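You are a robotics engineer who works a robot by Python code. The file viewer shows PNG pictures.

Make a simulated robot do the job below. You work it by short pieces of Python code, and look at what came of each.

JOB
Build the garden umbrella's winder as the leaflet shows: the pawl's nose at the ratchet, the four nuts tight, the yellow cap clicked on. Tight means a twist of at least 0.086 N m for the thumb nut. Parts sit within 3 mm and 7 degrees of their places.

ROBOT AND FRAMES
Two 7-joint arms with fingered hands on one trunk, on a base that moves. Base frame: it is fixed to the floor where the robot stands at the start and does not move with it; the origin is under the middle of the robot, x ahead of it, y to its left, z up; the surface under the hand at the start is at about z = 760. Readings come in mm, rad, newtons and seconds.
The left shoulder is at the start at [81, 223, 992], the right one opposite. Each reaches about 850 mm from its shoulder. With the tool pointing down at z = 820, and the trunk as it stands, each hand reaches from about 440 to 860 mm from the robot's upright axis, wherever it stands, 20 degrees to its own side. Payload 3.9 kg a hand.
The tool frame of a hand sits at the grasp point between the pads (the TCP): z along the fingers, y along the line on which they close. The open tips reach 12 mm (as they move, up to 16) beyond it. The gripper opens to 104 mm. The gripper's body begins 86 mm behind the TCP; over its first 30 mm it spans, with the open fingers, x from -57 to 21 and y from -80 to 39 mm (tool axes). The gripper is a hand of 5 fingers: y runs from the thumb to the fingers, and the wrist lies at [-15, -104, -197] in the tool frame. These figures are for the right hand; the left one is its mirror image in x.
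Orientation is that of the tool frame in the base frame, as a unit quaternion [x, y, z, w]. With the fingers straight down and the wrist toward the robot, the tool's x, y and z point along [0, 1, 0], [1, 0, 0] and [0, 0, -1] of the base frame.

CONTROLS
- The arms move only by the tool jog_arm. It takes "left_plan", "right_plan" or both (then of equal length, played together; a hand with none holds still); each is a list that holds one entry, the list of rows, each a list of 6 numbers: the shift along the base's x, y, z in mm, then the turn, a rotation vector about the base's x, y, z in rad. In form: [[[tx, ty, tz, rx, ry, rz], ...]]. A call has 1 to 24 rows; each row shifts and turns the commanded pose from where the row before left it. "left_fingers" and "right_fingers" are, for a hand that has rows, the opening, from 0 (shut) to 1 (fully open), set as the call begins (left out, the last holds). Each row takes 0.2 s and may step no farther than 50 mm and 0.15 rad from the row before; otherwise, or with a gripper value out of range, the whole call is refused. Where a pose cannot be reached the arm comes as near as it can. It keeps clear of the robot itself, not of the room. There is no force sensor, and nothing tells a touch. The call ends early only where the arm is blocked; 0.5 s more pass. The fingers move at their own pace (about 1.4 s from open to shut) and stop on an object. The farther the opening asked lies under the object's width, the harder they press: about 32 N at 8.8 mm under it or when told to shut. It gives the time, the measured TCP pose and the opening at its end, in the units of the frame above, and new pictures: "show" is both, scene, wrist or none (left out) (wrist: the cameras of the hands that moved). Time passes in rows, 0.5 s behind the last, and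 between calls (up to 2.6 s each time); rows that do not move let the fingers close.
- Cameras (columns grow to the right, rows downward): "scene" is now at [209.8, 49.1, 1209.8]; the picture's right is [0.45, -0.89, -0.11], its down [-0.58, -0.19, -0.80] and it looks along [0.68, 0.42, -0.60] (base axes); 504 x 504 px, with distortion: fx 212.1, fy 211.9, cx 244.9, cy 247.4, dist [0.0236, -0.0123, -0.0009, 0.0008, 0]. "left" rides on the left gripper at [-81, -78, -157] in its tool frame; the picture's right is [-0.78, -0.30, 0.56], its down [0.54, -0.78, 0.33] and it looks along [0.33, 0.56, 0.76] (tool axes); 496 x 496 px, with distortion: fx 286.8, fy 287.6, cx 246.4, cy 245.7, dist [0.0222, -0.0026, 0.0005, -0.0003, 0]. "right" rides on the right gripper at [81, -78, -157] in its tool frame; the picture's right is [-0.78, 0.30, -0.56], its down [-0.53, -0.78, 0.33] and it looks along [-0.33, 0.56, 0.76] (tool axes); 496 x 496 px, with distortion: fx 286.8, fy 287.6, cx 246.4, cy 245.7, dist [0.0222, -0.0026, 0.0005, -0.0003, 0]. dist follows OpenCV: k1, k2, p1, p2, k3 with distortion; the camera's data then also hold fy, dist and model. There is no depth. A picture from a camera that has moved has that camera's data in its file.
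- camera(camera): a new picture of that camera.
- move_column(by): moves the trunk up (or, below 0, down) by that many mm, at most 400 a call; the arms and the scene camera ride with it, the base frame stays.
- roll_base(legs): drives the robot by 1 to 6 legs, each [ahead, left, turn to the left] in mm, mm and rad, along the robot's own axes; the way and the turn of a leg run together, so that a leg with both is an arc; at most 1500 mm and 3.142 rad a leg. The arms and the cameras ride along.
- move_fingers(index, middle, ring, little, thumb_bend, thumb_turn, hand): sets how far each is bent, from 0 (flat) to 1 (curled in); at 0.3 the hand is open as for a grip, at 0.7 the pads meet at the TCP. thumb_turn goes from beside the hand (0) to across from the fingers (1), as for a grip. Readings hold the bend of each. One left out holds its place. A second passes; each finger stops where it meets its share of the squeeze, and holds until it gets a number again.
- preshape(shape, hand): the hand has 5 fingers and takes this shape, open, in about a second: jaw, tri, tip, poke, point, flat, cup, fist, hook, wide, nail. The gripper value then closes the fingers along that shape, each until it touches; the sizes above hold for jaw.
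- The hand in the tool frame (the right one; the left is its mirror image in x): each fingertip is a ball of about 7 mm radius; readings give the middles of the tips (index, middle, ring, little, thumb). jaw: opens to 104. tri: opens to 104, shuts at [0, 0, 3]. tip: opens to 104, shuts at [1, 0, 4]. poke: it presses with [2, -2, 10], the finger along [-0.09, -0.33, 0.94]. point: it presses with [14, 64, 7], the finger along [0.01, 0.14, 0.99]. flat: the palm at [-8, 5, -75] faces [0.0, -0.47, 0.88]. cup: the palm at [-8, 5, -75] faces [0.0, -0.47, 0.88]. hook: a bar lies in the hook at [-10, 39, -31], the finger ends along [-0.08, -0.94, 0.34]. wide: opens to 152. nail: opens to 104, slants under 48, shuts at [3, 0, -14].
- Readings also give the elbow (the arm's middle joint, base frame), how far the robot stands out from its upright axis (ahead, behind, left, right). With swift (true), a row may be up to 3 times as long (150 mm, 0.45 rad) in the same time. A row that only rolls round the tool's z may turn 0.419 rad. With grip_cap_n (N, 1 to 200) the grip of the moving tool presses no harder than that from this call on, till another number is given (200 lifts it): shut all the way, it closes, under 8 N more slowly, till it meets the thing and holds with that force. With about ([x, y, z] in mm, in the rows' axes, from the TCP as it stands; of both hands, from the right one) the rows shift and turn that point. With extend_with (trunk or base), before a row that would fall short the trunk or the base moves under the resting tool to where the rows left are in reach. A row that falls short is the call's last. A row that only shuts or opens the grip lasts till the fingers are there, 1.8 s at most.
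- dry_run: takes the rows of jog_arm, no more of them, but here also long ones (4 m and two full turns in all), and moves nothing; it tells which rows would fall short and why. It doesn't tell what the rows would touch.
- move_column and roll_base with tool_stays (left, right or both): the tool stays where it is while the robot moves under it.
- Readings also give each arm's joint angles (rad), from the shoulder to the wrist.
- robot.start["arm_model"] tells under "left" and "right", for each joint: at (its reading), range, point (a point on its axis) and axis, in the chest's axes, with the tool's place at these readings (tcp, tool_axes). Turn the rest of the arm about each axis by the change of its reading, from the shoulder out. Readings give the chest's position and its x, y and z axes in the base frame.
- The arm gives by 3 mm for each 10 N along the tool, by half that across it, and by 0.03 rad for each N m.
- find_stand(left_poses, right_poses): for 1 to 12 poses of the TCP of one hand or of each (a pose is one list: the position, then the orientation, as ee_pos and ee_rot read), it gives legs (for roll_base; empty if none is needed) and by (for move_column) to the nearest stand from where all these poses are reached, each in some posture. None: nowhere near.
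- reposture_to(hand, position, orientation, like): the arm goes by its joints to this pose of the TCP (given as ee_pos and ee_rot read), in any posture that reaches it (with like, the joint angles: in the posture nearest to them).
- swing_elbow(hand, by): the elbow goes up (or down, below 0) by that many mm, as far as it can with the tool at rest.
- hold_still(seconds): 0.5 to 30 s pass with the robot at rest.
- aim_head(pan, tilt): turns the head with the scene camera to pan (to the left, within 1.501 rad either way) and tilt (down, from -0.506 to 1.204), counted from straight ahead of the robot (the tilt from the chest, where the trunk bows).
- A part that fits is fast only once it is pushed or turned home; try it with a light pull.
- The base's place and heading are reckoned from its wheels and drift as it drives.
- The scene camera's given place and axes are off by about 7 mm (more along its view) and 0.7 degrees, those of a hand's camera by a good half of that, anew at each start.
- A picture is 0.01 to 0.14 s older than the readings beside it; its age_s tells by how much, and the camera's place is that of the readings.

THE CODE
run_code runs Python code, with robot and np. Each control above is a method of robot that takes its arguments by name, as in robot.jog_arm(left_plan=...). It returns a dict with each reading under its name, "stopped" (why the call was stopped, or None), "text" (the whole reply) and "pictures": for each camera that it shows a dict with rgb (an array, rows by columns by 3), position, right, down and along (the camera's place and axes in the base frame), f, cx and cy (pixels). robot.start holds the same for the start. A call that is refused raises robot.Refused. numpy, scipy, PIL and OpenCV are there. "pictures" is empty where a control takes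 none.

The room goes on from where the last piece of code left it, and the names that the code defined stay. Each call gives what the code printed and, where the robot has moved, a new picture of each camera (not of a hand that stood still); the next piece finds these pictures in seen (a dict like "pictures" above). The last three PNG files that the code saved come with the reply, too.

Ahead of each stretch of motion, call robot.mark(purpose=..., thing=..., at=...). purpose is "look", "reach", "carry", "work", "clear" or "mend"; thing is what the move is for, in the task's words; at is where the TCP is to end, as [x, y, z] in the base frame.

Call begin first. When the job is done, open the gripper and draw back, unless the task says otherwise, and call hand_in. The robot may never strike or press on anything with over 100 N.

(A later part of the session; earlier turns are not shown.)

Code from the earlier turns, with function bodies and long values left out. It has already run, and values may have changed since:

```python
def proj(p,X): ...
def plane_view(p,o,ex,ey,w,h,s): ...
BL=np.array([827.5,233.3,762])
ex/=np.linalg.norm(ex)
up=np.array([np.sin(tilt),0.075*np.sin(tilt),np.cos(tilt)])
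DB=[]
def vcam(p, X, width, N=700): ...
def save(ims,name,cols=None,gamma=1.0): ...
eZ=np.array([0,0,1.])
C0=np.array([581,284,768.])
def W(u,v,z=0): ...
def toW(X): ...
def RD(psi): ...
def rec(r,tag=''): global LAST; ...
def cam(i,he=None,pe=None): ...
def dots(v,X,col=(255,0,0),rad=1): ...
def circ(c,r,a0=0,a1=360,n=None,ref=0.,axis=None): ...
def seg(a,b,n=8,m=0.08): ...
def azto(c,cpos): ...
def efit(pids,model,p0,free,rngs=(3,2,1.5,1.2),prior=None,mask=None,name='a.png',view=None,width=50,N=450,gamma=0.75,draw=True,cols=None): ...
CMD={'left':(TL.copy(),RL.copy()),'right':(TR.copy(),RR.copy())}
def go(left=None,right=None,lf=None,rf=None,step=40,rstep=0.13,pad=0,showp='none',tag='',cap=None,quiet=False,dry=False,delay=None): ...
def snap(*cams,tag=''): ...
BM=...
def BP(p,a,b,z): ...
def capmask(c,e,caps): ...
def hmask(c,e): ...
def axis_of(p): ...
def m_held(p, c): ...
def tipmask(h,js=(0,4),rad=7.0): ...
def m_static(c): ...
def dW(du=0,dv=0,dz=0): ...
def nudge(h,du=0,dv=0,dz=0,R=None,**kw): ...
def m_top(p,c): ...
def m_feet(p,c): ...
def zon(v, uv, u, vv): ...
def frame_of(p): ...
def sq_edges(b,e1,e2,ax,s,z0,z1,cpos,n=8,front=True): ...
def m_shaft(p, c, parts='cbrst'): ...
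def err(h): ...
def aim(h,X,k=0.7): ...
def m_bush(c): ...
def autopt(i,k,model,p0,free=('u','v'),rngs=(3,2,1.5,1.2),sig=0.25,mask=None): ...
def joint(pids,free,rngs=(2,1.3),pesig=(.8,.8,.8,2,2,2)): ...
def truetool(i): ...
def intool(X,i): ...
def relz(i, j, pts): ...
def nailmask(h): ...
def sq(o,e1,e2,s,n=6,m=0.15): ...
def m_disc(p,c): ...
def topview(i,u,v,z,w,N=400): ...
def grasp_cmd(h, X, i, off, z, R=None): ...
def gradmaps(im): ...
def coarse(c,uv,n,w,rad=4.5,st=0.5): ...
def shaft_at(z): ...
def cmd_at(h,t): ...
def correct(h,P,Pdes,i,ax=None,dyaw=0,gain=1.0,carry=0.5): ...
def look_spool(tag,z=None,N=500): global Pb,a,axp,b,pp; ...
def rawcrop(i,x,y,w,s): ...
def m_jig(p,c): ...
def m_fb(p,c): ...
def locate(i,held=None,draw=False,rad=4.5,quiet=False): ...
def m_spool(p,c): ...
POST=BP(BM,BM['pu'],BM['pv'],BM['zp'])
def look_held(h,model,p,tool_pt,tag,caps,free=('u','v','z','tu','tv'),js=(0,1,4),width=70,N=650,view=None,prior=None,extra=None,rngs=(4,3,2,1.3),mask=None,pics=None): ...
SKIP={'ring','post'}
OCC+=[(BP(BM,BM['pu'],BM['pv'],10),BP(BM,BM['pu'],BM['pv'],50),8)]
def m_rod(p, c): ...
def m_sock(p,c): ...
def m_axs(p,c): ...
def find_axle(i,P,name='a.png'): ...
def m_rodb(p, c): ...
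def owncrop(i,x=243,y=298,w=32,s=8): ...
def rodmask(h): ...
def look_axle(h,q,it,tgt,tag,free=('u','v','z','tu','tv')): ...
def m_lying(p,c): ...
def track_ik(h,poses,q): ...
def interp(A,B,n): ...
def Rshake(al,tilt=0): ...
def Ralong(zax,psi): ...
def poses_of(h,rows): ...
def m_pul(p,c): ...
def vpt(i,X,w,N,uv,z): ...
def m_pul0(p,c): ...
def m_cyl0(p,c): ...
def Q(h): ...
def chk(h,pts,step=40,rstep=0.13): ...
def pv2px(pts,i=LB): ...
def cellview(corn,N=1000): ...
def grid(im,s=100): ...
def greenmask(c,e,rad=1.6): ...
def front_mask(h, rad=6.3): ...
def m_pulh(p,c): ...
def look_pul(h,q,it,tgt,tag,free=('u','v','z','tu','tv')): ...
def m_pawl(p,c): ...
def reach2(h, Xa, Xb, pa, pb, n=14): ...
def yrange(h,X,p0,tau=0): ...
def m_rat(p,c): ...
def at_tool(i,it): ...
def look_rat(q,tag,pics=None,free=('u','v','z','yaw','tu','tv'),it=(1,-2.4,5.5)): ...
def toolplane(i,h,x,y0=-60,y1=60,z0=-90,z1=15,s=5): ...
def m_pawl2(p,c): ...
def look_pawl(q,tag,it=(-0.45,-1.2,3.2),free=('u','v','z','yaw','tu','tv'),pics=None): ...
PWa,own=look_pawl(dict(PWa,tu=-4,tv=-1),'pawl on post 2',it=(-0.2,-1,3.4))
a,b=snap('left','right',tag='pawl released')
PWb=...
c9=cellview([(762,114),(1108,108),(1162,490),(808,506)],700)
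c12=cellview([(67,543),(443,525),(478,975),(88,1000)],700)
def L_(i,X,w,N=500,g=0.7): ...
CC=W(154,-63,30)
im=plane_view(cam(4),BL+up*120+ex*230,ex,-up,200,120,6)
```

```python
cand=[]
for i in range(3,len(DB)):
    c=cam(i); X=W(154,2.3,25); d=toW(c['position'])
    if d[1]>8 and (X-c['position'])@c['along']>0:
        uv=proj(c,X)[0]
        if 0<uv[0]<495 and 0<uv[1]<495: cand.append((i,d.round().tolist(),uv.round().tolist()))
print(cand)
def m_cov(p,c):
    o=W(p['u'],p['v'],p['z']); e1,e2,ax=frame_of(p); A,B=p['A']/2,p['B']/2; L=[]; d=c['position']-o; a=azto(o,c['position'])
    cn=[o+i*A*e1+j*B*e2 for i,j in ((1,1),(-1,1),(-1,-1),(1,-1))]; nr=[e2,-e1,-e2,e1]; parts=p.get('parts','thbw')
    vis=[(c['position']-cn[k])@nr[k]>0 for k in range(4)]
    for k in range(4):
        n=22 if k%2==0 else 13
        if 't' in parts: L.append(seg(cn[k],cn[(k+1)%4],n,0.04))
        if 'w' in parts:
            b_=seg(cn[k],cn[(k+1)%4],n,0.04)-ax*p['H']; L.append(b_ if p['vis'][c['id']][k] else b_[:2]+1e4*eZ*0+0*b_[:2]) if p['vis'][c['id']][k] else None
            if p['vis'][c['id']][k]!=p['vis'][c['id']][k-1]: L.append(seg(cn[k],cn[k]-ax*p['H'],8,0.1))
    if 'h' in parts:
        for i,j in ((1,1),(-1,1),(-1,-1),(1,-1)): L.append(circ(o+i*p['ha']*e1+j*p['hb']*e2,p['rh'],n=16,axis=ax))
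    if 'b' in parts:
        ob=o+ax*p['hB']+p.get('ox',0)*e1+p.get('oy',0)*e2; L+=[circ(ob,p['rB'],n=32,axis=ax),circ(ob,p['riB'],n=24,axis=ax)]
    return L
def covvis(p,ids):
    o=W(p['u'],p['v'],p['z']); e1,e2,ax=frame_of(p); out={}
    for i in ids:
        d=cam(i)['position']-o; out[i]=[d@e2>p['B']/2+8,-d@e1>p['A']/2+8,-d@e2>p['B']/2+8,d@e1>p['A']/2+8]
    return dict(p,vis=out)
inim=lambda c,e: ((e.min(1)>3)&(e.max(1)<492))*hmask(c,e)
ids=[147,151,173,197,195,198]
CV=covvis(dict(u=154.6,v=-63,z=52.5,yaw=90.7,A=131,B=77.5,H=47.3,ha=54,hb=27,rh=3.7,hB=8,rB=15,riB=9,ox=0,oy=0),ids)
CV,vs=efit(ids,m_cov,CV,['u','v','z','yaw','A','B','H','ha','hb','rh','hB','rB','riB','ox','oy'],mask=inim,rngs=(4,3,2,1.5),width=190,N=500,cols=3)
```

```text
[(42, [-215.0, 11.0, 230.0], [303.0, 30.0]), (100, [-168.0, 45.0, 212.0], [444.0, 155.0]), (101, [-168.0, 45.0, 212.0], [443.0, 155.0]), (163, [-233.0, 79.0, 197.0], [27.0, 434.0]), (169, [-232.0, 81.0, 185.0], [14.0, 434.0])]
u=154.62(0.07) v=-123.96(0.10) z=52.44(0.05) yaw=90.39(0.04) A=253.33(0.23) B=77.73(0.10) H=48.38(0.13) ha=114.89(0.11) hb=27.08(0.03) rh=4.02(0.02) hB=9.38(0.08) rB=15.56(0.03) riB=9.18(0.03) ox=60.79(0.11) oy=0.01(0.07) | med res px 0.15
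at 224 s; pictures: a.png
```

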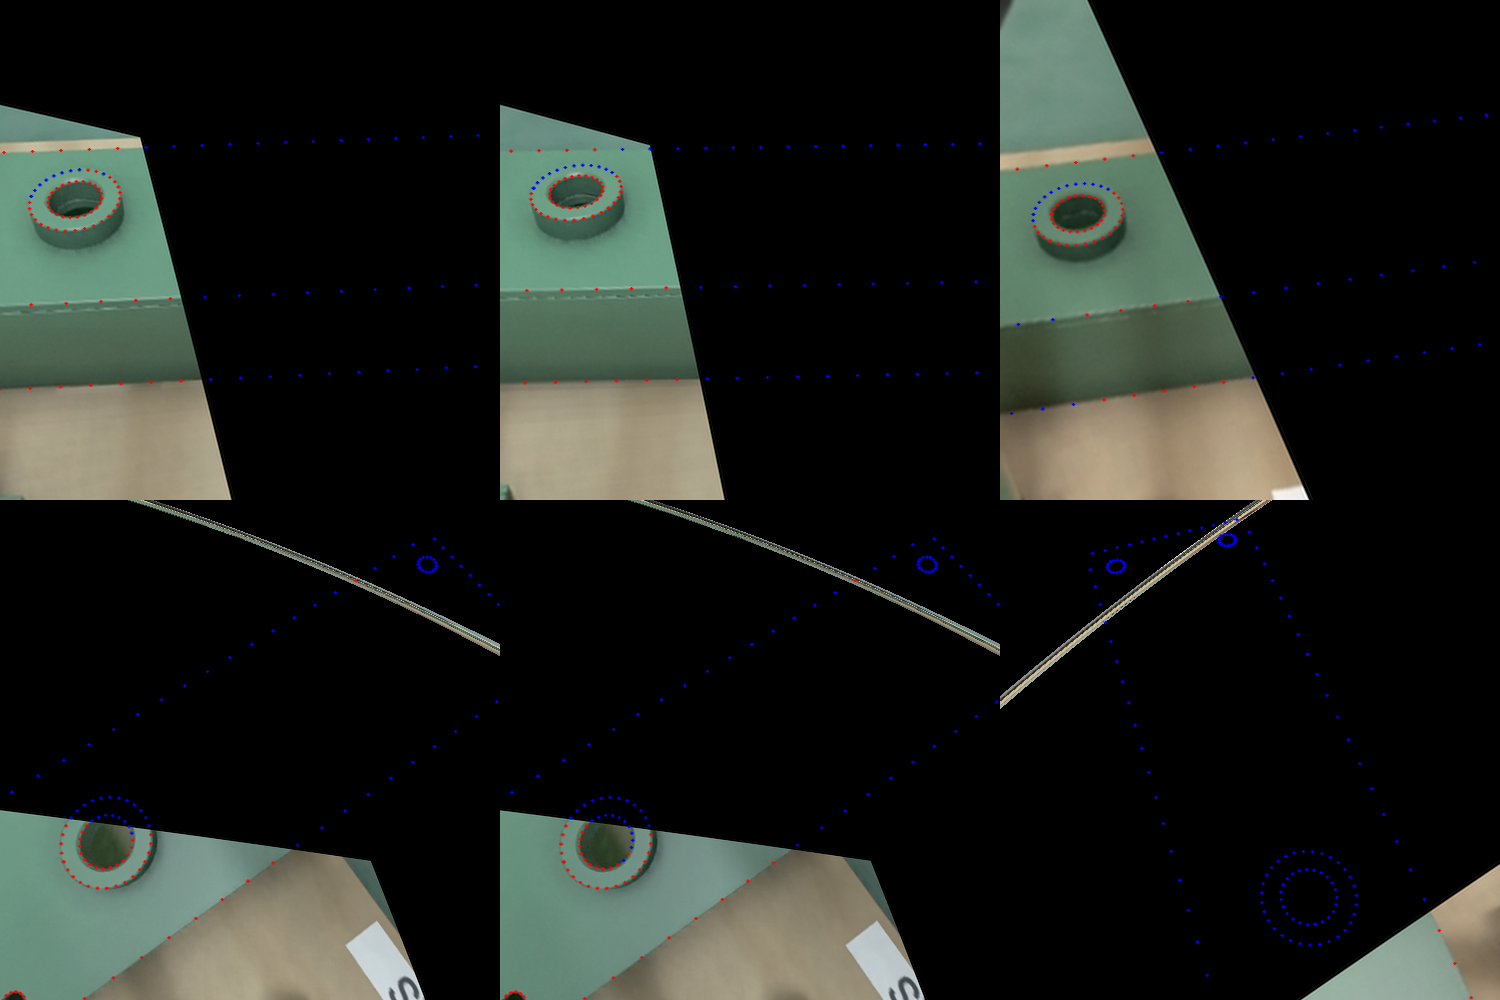

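```python
CV=dict(CV,u=154.2,v=-63.17,A=131.6,ha=54.1,ox=0,oy=0)
CV,vs=efit(ids,m_cov,CV,['u','v','z','yaw','A','B','H','ha','hb','rh','hB','rB','riB'],mask=inim,rngs=(2,1.5),width=190,N=500,cols=3,name=None)
save([L_(i,W(154,0,28),110,500) for i in (100,163,42)]+[vs[0],vs[3],vs[5]],'a.png',3)
```

```text
u=154.26(0.03) v=-63.16(0.03) z=52.37(0.04) yaw=90.42(0.03) A=131.79(0.12) B=77.81(0.07) H=48.36(0.09) ha=54.11(0.04) hb=27.09(0.03) rh=4.02(0.02) hB=9.41(0.05) rB=15.57(0.03) riB=9.17(0.03) | med res px 0.18
at 224 s; pictures: a.png
```

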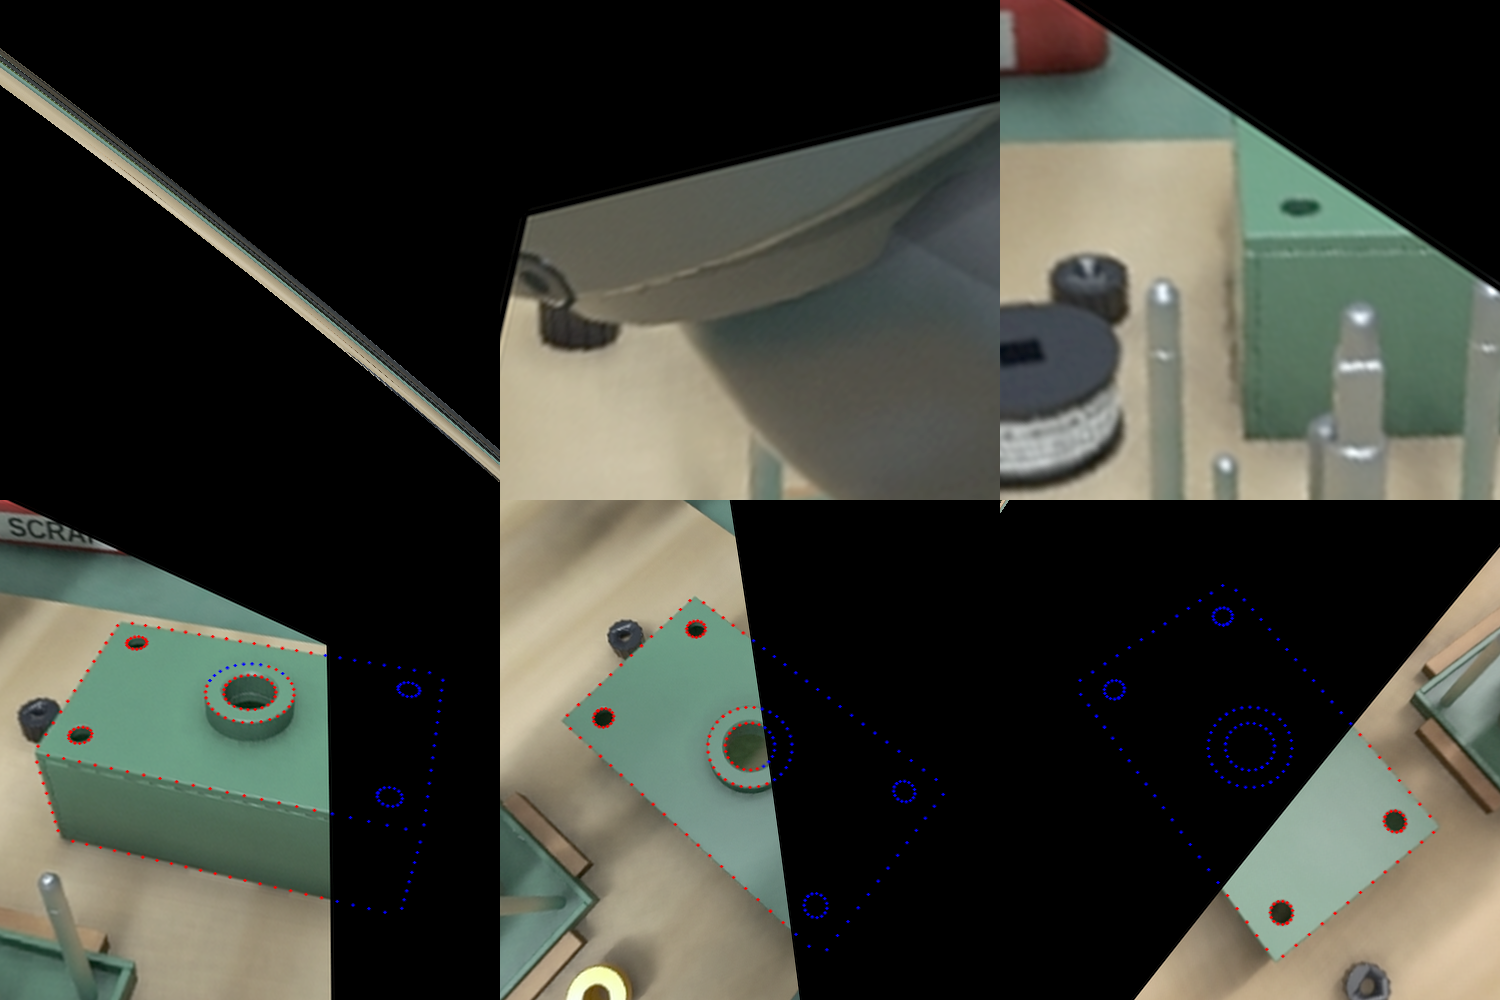

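```python
l0=CMD['left'][0]
Lp=[(l0+dW(0,0,14),None),(l0+dW(0,0,62),None),(W(-60,20,125),RD(-35)),(W(-150,45,95),RD(-68))]
Rp=[(W(165,20,105),RD(-5)),(W(154.3,-63.2,82),RD(-89.6))]
chk('left',Lp); chk('right',Rp+[(W(154.3,-63.2,40),None),(W(154.3,-63.2,150),None),(W(2,-10,150),RD(0)),(W(2,-10,50),None)])
go(right=Rp,left=Lp,dry=True,rstep=0.145,step={'left':[14,25,40,40],'right':40},delay={'right':2})
```

```text
left 12 rows; end q [ 2.03  0.68 -1.69  1.29  2.1  -1.09 -0.67] margin [0.57 0.56 0.53 0.86 0.76 0.9  1.56]
right 43 rows; end q [ 2.21  0.26 -1.96  1.72  1.23 -1.18  1.58] margin [0.52 0.65 0.53 0.7  1.   0.05 0.24]
22 rows every row is in reach
left fingertips at the last pose, as now bent (base frame): [[615.0, 423.0, 862.0], [612.0, 446.0, 915.0], [624.0, 457.0, 923.0], [634.0, 464.0, 929.0], [596.0, 456.0, 862.0]]
right fingertips at the last pose, as now bent (base frame): [[553.0, 99.0, 847.0], [537.0, 96.0, 847.0], [515.0, 125.0, 906.0], [504.0, 124.0, 913.0], [537.0, 146.0, 848.0]]
at 224 s; pictures: scene
```

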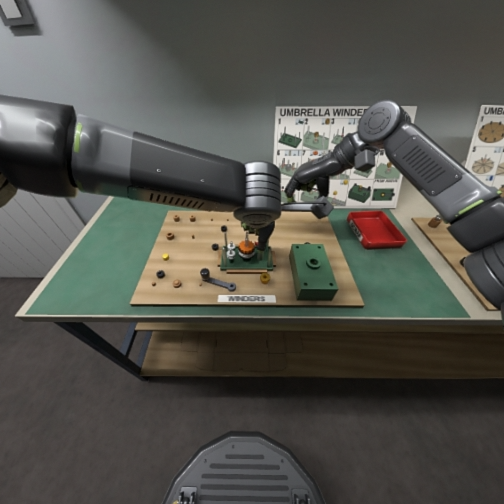

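```python
robot.mark(purpose='reach',thing='the cover',at=list(W(154.3,-63.2,82).round()))
r=go(right=Rp,left=Lp,rstep=0.145,step={'left':[14,25,40,40],'right':40},delay={'right':4},rf=0.95,cap=20)
a,b=snap('left','right',tag='pre cover')
locate(a)
PWb,v1=efit([a],m_pawl2,dict({k:v for k,v in PWb.items() if k!='nb'},tu=0,tv=0,z=57.2),['z','yaw'],mask=lambda c,e:capmask(c,e,[(POST-dW(0,0,1),POST,3.8),(shaft_at(57),shaft_at(102),5)]),rngs=(2,1.5,1.2),width=60,N=600,gamma=0.65,name=None)
save([L_(a,W(2,-10,45),130,800)],'a.png'); save(v1,'b.png')
```

```text
left t 230.2 W [-150.1   46.3   96.7] psi -68.0 tilt 0.2 w 26.7 q [2.007, 0.67, -1.677, 1.281, 2.089, -1.091, -0.661] stopped None
   err(meas-cmd) uvz [-0.1  1.3  1.7] rot mrad [-1.  4. -0.] tips [[-0.4, 19.2, 3.4], [7.9, -2.9, -47.4], [-0.5, -20.2, 2.6]]
right t 230.2 W [157.6 -62.7  83.1] psi -89.5 tilt 0.4 w 96.1 q [2.14, 0.367, -1.834, 1.627, 1.614, -2.018, 2.719] stopped None
   err(meas-cmd) uvz [3.3 0.5 1.1] rot mrad [-4.  6.  1.] tips [[9.3, 55.4, 4.1], [-8.3, 55.2, 3.9], [-0.2, -57.0, 1.9]]
pic 199 left pre cover
pic 200 right pre cover
locate 199 left [-0.1  0.4 -0.7  2.4 -0.8  1.1] n 351 score 0.55 med px 0.19
z=57.46(0.10) yaw=140.02(0.74) | med res px 0.16
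at 230 s; pictures: scene, right, left, a.png, b.png
```

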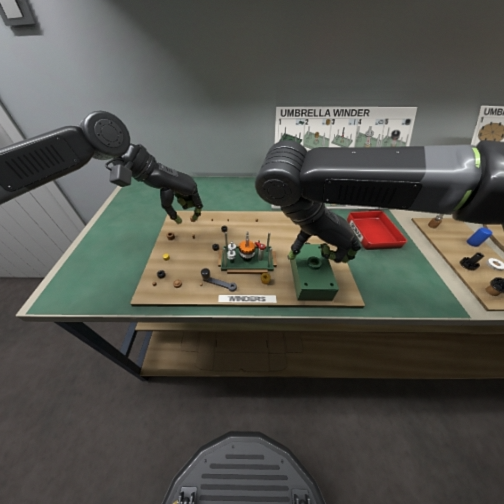

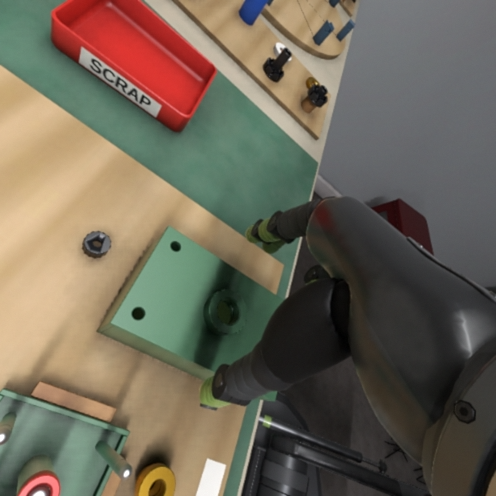

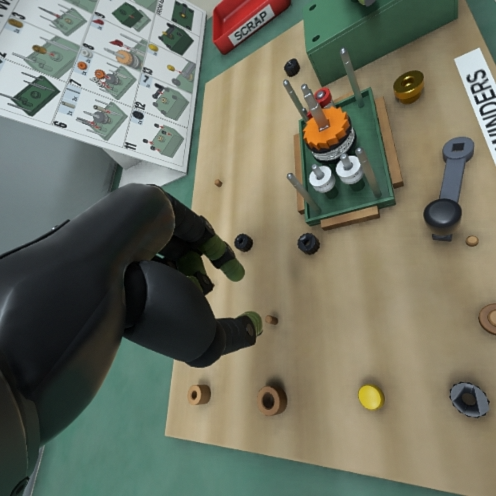

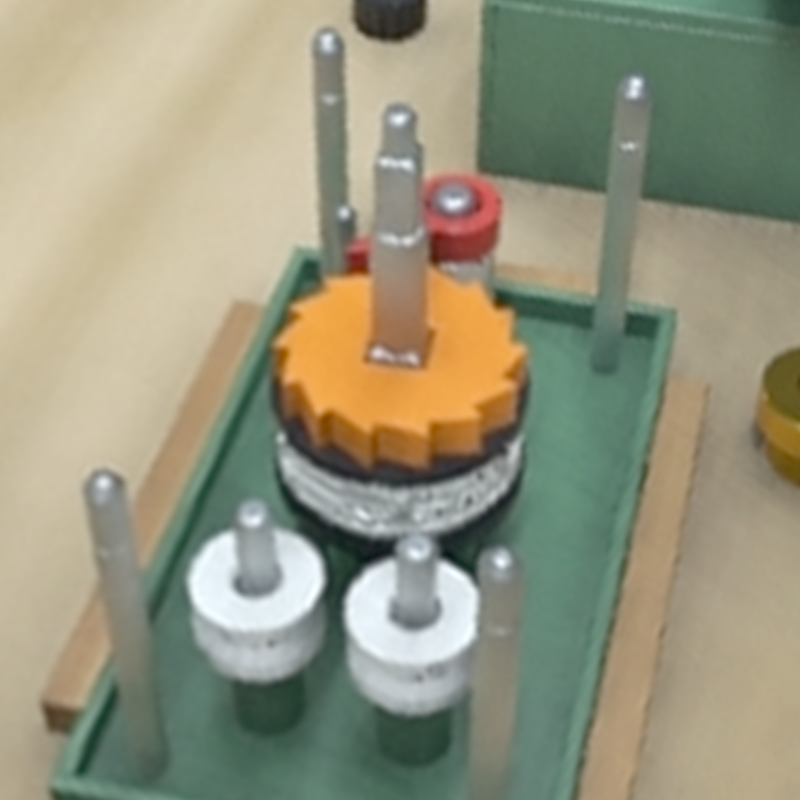

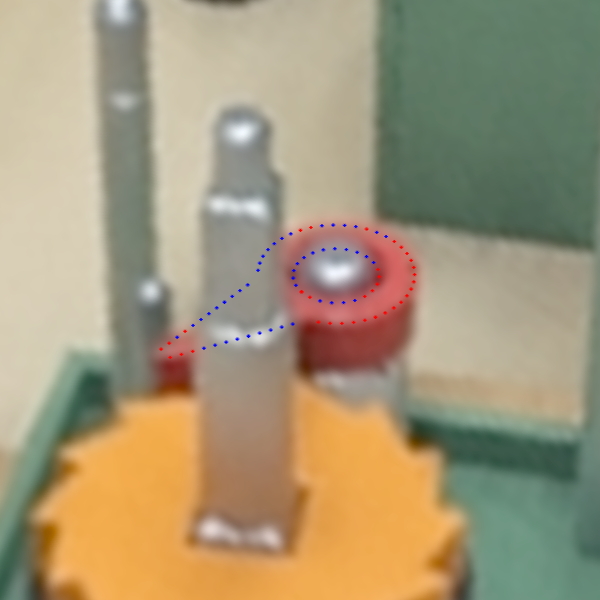

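```python
locate(200)
CV2,vs=efit([200],m_cov,covvis(dict(CV,parts='thb'),[200]),['u','v','z','yaw'],mask=inim,rngs=(4,3,2,1.5),width=170,N=700,name=None)
print(intool(W(CV2['u'],CV2['v'],CV2['z']),200),toW(truetool(200)[0]),toW(CMD['right'][0]))
save(vs+[L_(200,W(154,2,30),100,700,0.6)],'a.png')
```

```text
locate 200 right [ 1.2  0.5 -0.3  0.4 -1.3 -0. ] n 95 score 0.72 med px 0.14
u=154.38(0.09) v=-63.24(0.05) z=52.54(0.20) yaw=90.45(0.06) | med res px 0.10
[-1.60567193 -3.05272837 30.2449081 ] [157.31193164 -61.45990143  82.79122525] [154.3 -63.2  82. ]
at 230 s; pictures: a.png
```

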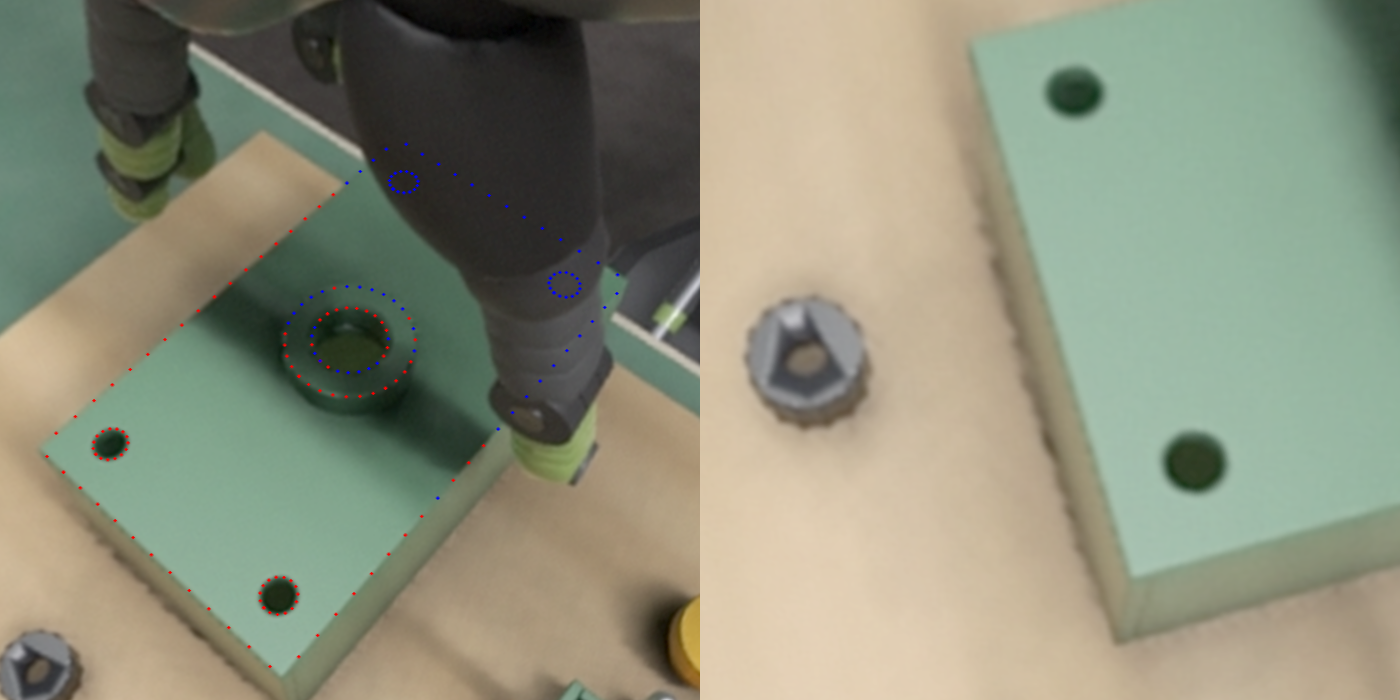

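```python
TR_=CMD['right'][0]+dW(-2.2,-1.6,0); TR_[2]=C0[2]+39.5
robot.mark(purpose='reach',thing='the cover',at=list(TR_.round()))
r=go(right=[(TR_+dW(0,0,20),None),(TR_,None)],step=[12,10],quiet=True)
r=go(right=[],rf=0,cap=20,pad=3)
a,b=snap('left','right',tag='cover gripped')
locate(b)
CV2,vs=efit([b],m_cov,covvis(dict(CV,parts='thb'),[b]),['u','v','z','yaw'],mask=inim,rngs=(4,3,2,1.5),width=170,N=700,name='a.png')
print(intool(W(CV2['u'],CV2['v'],CV2['z']),b),toW(truetool(b)[0]),toW(CMD['right'][0]),LAST['right_fingertips'])
```

```text
right t 233.1 W [152.8 -64.8  40.6] psi -89.4 tilt 0.4 w 81.5 q [2.185, 0.323, -1.997, 1.649, 1.672, -1.861, 2.765] stopped None
   err(meas-cmd) uvz [0.7 0.  1.1] rot mrad [-4.  6.  3.] tips [[7.7, 44.9, 6.4], [-8.9, 43.8, 4.3], [-0.2, -44.0, 3.3]]
pic 201 left cover gripped
pic 202 right cover gripped
locate 202 right [ 0.8  0.   0.1  1.7 -1.1 -1.9] n 85 score 0.64 med px 0.15
u=152.94(0.10) v=-62.97(0.04) z=52.87(0.16) yaw=89.86(0.08) | med res px 0.10
[  0.92911196   0.14522818 -12.16696784] [152.82480122 -63.96391918  40.70694598] [152.1 -64.8  39.5] [[7.7, 44.9, 6.4], [-8.9, 43.8, 4.3], [-25.7, -6.9, -58.6], [-35.8, -9.0, -64.7], [-0.2, -44.0, 3.3]]
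at 233 s; pictures: scene, right, a.png
```

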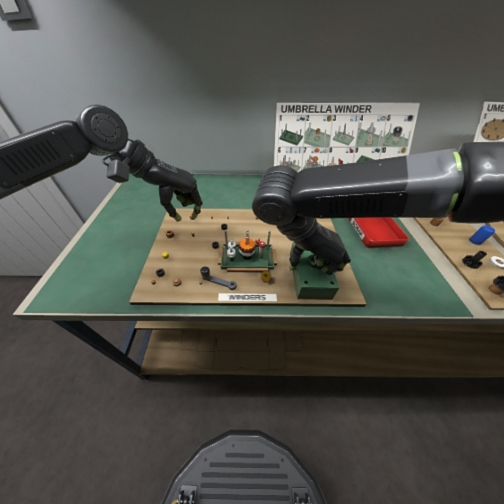

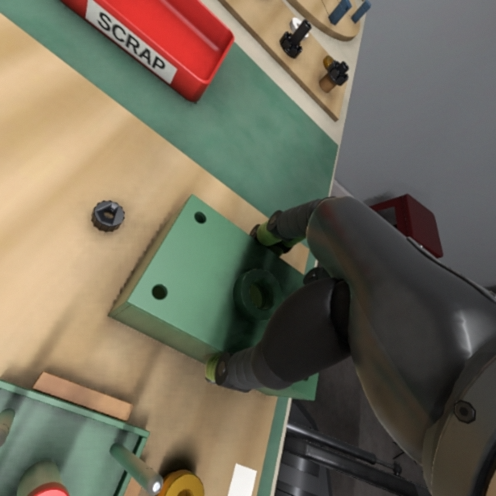

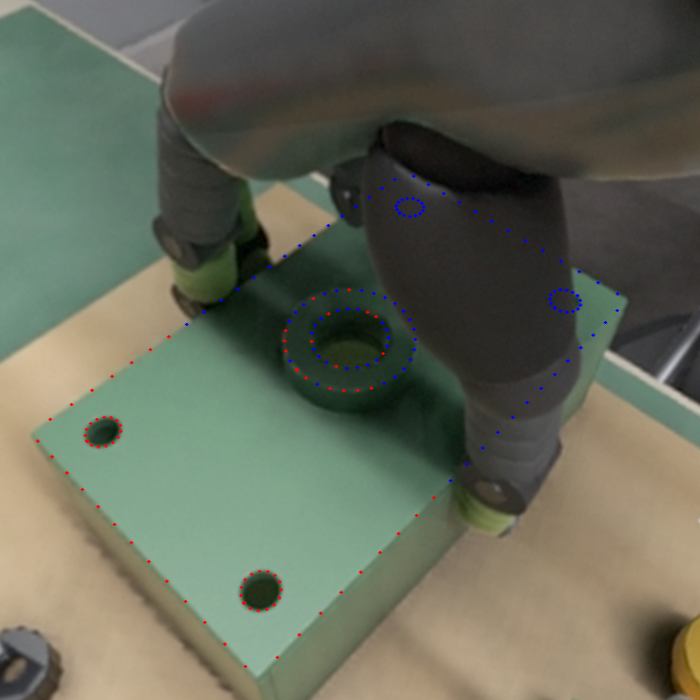

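```python
r0=CMD['right'][0]; psiC=-89.6+(180.47-89.86)
TR_=BP(BM,0,0,112)-RD(psiC)@np.array([0.93,0.15,0])+dW(0,-0.3,-1.0)
robot.mark(purpose='carry',thing='the cover',at=list(TR_.round()))
Rp=[(r0+dW(0,0,12),None),(r0+dW(-4,2,70),RD(-84)),(W(110,-48,148),RD(-55)),(np.r_[TR_[:2],C0[2]+152],RD(psiC)),(TR_,None)]
r=go(right=Rp,step=[8,22,25,22,12],rstep=0.13)
def covmask(p):
    # what the cover hides, for locating a picture by the base
    o=W(p['u'],p['v'],p['z']); e1,e2,ax=frame_of(p); C=[]
    for j in (-1,1):
        for k in (12,36): C.append((o-ax*k-56*e1+j*24*e2,o-ax*k+56*e1+j*24*e2,22))
    C.append((o-ax*24-56*e1,o-ax*24+56*e1,30))
    return C
OCC0=list(OCC)
def look_cov(q,tag,it=(0.93,0.15,-12.2),free=('u','v','z','yaw','tu','tv'),parts='thbw',held=True):
    global OCC
    a,b=snap('left','right',tag=tag)
    if held: X=at_tool(b,it); q=dict(q,u=X[0],v=X[1],z=X[2])
    OCC=OCC0+covmask(q)
    lv=[locate(i,draw=True) for i in (a,b)]; save(lv,'b.png')
    q=covvis(dict(q,parts=parts),[a,b])
    q,vs=efit([a,b],m_cov,q,list(free),mask=inim,rngs=(5,3,2,1.5,1.2),width=180,N=750,name=None)
    for v in vs:
        for i,j in ((1,1),(-1,1),(-1,-1),(1,-1)): dots(v,circ(BP(BM,i*54,j*27,75),2.9,n=12),(0,255,255))
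    save(vs,'a.png'); T,R=truetool(b)
    print('base',BM['u'] if 'u' in BM else BM,'in tool',intool(W(q['u'],q['v'],q['z']),b).round(1),'true-cmd',toW(C0+T-CMD['right'][0]).round(1))
    return q,b
CV3,own=look_cov(dict(CV,yaw=0.47,tu=0,tv=0,H=48),'cover over studs')
```

```text
right t 237.7 W [  5.5  -8.4 113.2] psi 0.7 tilt 0.3 w 79.3 q [2.325, 0.293, -1.902, 1.707, 1.361, -1.213, 1.463] stopped None
   err(meas-cmd) uvz [2.3 2.2 2.2] rot mrad [ 0. -6. -5.] tips [[9.6, 43.8, 5.3], [-8.4, 43.0, 3.9], [-0.2, -44.0, 3.3]]
pic 203 left cover over studs
pic 204 right cover over studs
locate 203 left [-0.1  0.3 -0.7  1.8 -1.   0.3] n 199 score 0.54 med px 0.23
locate 204 right [-1.6  1.9 -0.6  0.5  1.   1.7] n 96 score 0.68 med px 0.20
u=2.85(0.04) v=-9.64(0.04) z=124.88(0.05) yaw=0.46(0.04) tu=1.08(0.04) tv=-0.10(0.05) | med res px 0.17
base 2.272330401164902 in tool [  0.5   0.2 -12.3] true-cmd [0.2 0.9 1.6]
at 238 s; pictures: scene, right, b.png, a.png
```

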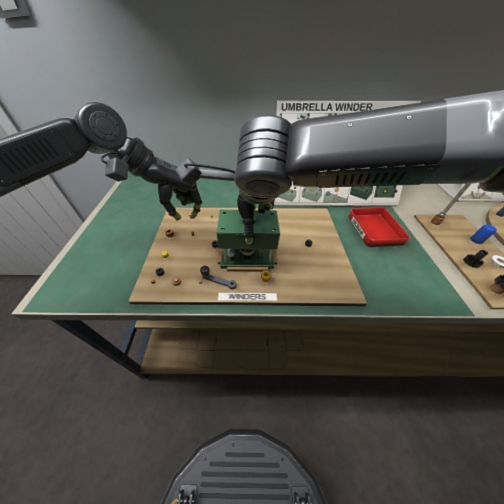

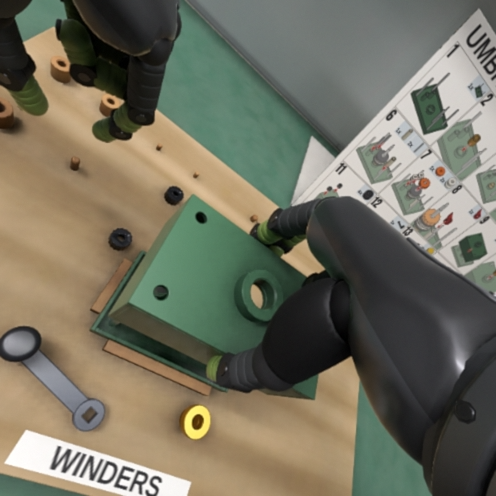

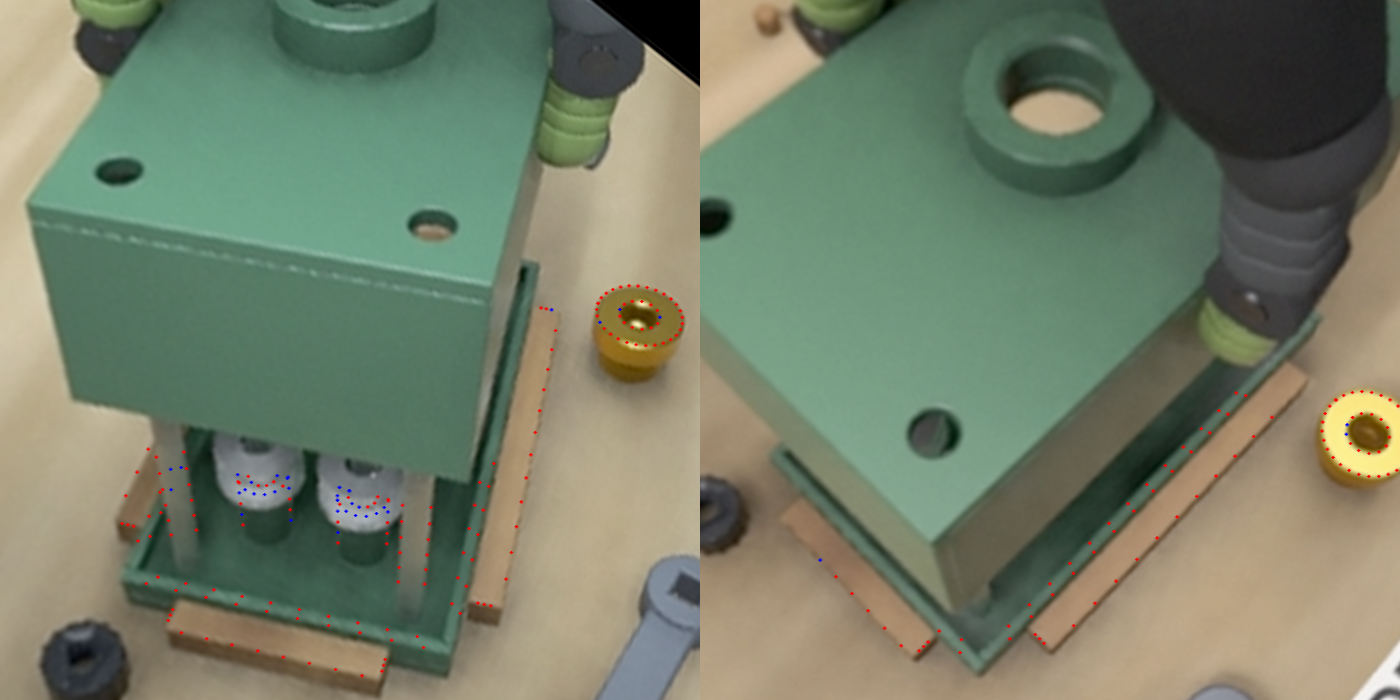

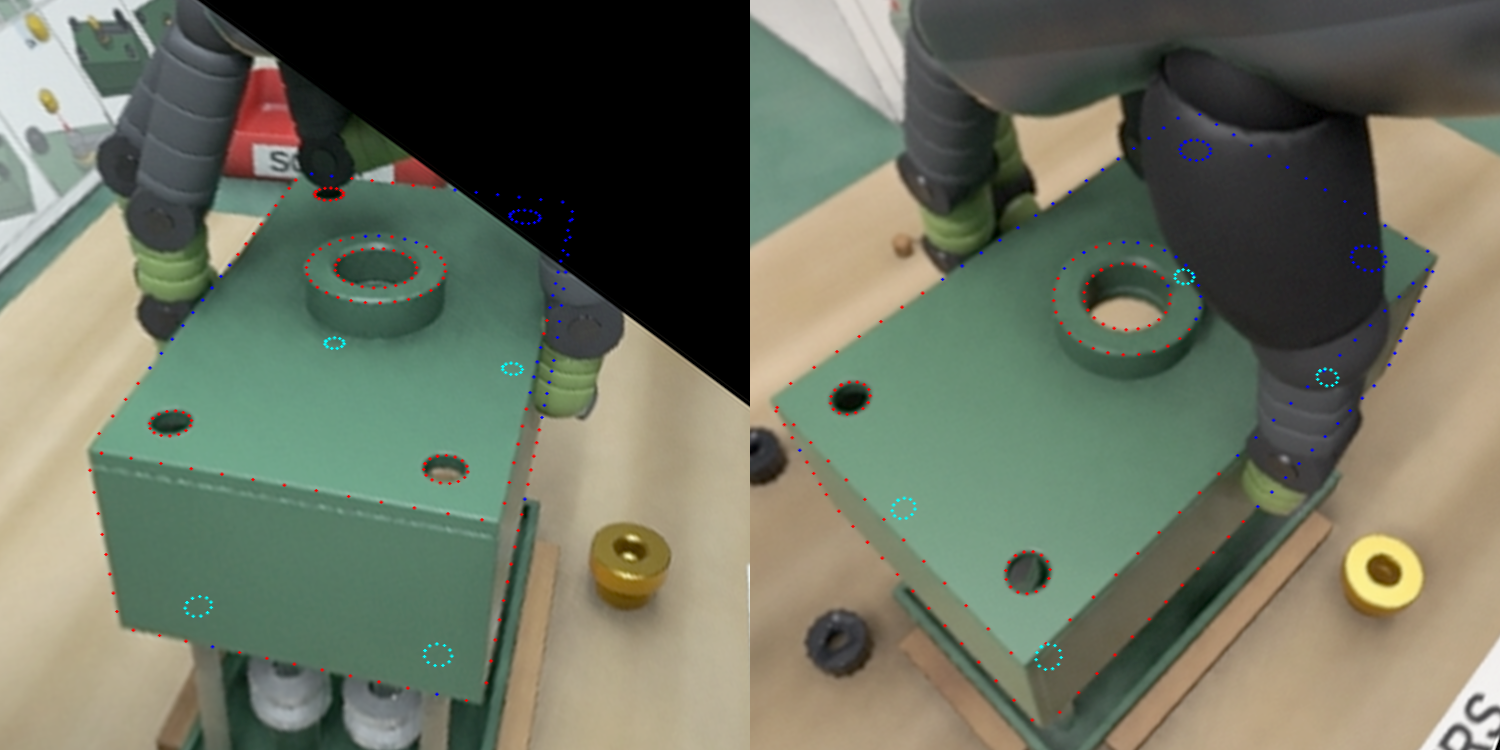

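```python
SKIP=set(SKIP)|{'boss','pin'}
P_=W(CV3['u'],CV3['v'],CV3['z'])
c1=correct('right',P_,BP(BM,0,0,112),own,ax=axis_of(CV3),dyaw=0.0,carry=0.9)
c2=(c1[0]+dW(0,0,-30.5),None)
robot.mark(purpose='carry',thing='the cover',at=list(c2[0].round()))
r=go(right=[c1,c2],step=[7,7.7])
CV3,own=look_cov(dict(CV3,tu=0,tv=0),'cover at studs',it=(0.5,0.2,-12.3))
```

```text
right t 239.4 W [ 4.6 -8.8 69.2] psi 0.9 tilt 1.2 w 79.5 q [2.244, 0.271, -1.955, 1.719, 1.269, -1.182, 1.525] stopped None
   err(meas-cmd) uvz [1.7 2.3 1.4] rot mrad [-2. -2. -2.] tips [[9.6, 43.8, 5.3], [-8.4, 43.0, 3.9], [-0.2, -44.0, 3.3]]
pic 205 left cover at studs
pic 206 right cover at studs
locate 205 left [ 0.   0.1 -0.7  1.2 -0.7 -0.9] n 80 score 0.68 med px 0.19
locate 206 right [-0.8  0.8 -0.1  0.4 -0.  -0.4] n 35 score 0.86 med px 0.08
u=2.96(0.04) v=-9.41(0.04) z=81.22(0.08) yaw=0.58(0.04) tu=-0.06(0.07) tv=0.27(0.05) | med res px 0.13
base 2.272330401164902 in tool [  0.5   0.1 -12.1] true-cmd [0.8 1.6 1.3]
at 239 s; pictures: scene, right, b.png, a.png
```

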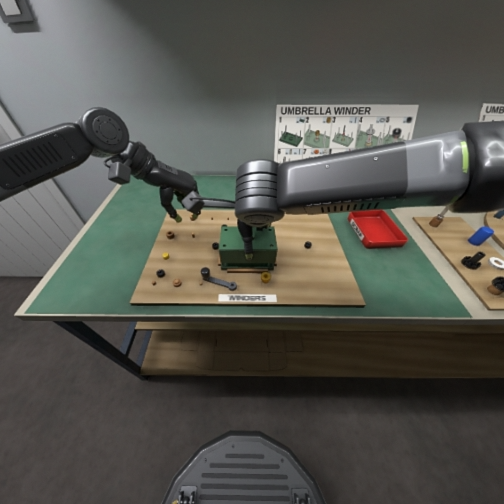

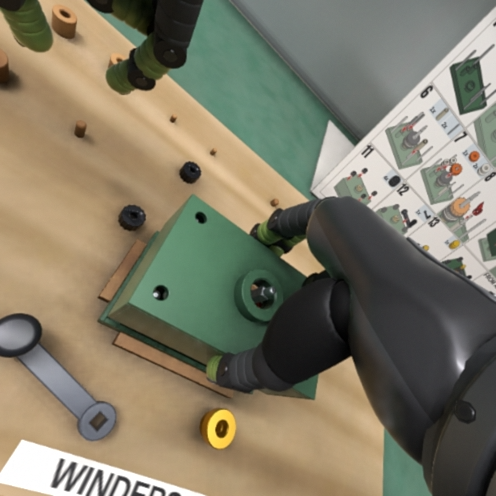

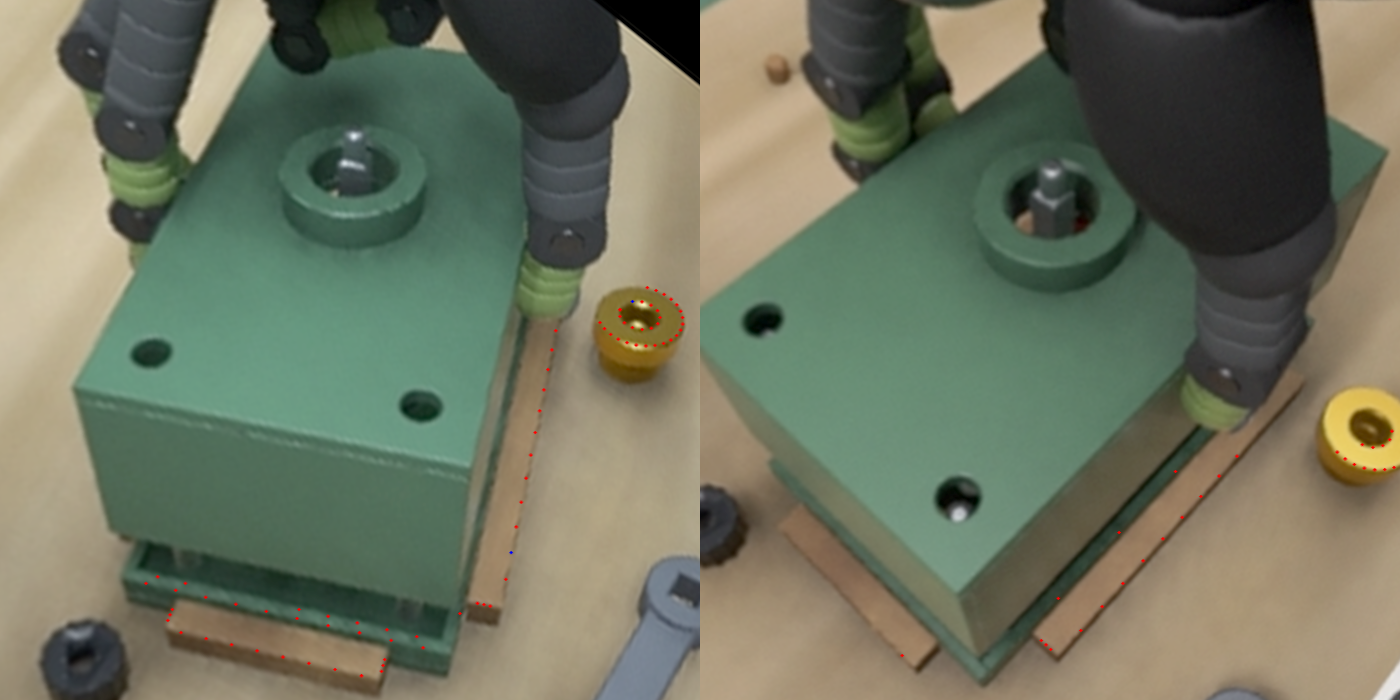

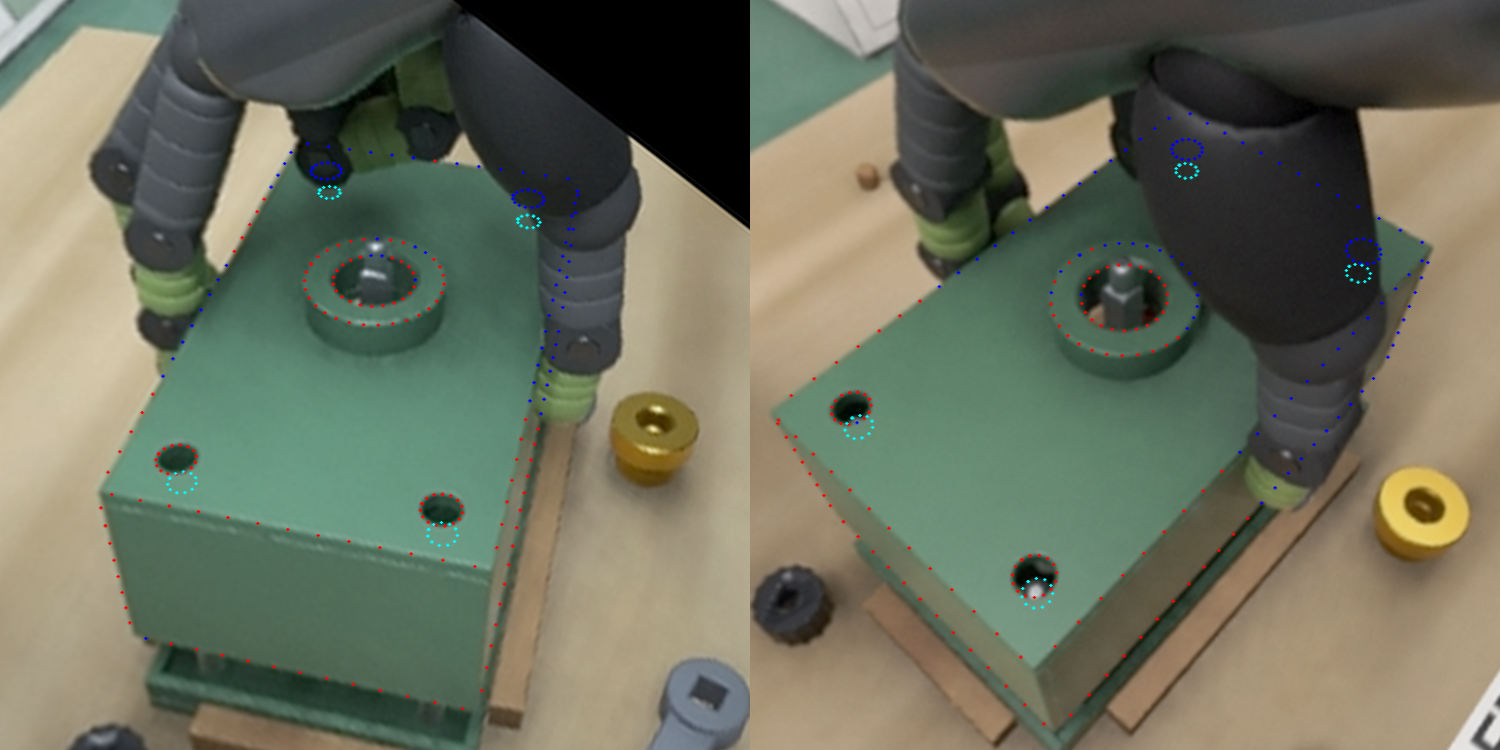

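```python
r0=CMD['right'][0]
r=go(right=[(r0+dW(-0.6,-0.7,-2),None),(r0+dW(-0.6,-0.7,-18.3),None)],step=[2.5,3.5])
CV3,own=look_cov(dict(CV3,tu=0,tv=0),'cover down',it=(0.5,0.2,-12.3))
```

```text
right t 241.1 W [  4.2 -10.7  52.6] psi 1.1 tilt 1.2 w 79.4 q [2.213, 0.265, -1.967, 1.73, 1.223, -1.175, 1.56] stopped None
   err(meas-cmd) uvz [2.  1.1 3.1] rot mrad [-2. -5.  1.] tips [[8.0, 43.6, 5.7], [-8.4, 44.0, 3.8], [-1.2, -44.4, 3.8]]
pic 207 left cover down
pic 208 right cover down
locate 207 left [ 0.6  1.   0.4 -0.4  0.2  0.7] n 33 score 0.62 med px 0.11
locate 208 right [-0.3  1.4 -0.   0.7 -0.5 -2.8] n 18 score 0.78 med px 0.14
u=2.18(0.06) v=-10.26(0.07) z=64.40(0.14) yaw=1.41(0.08) tu=0.77(0.14) tv=-0.25(0.11) | med res px 0.28
base 2.272330401164902 in tool [  0.4   0.6 -11.8] true-cmd [0.6 1.  3.1]
at 241 s; pictures: scene, right, b.png, a.png
```

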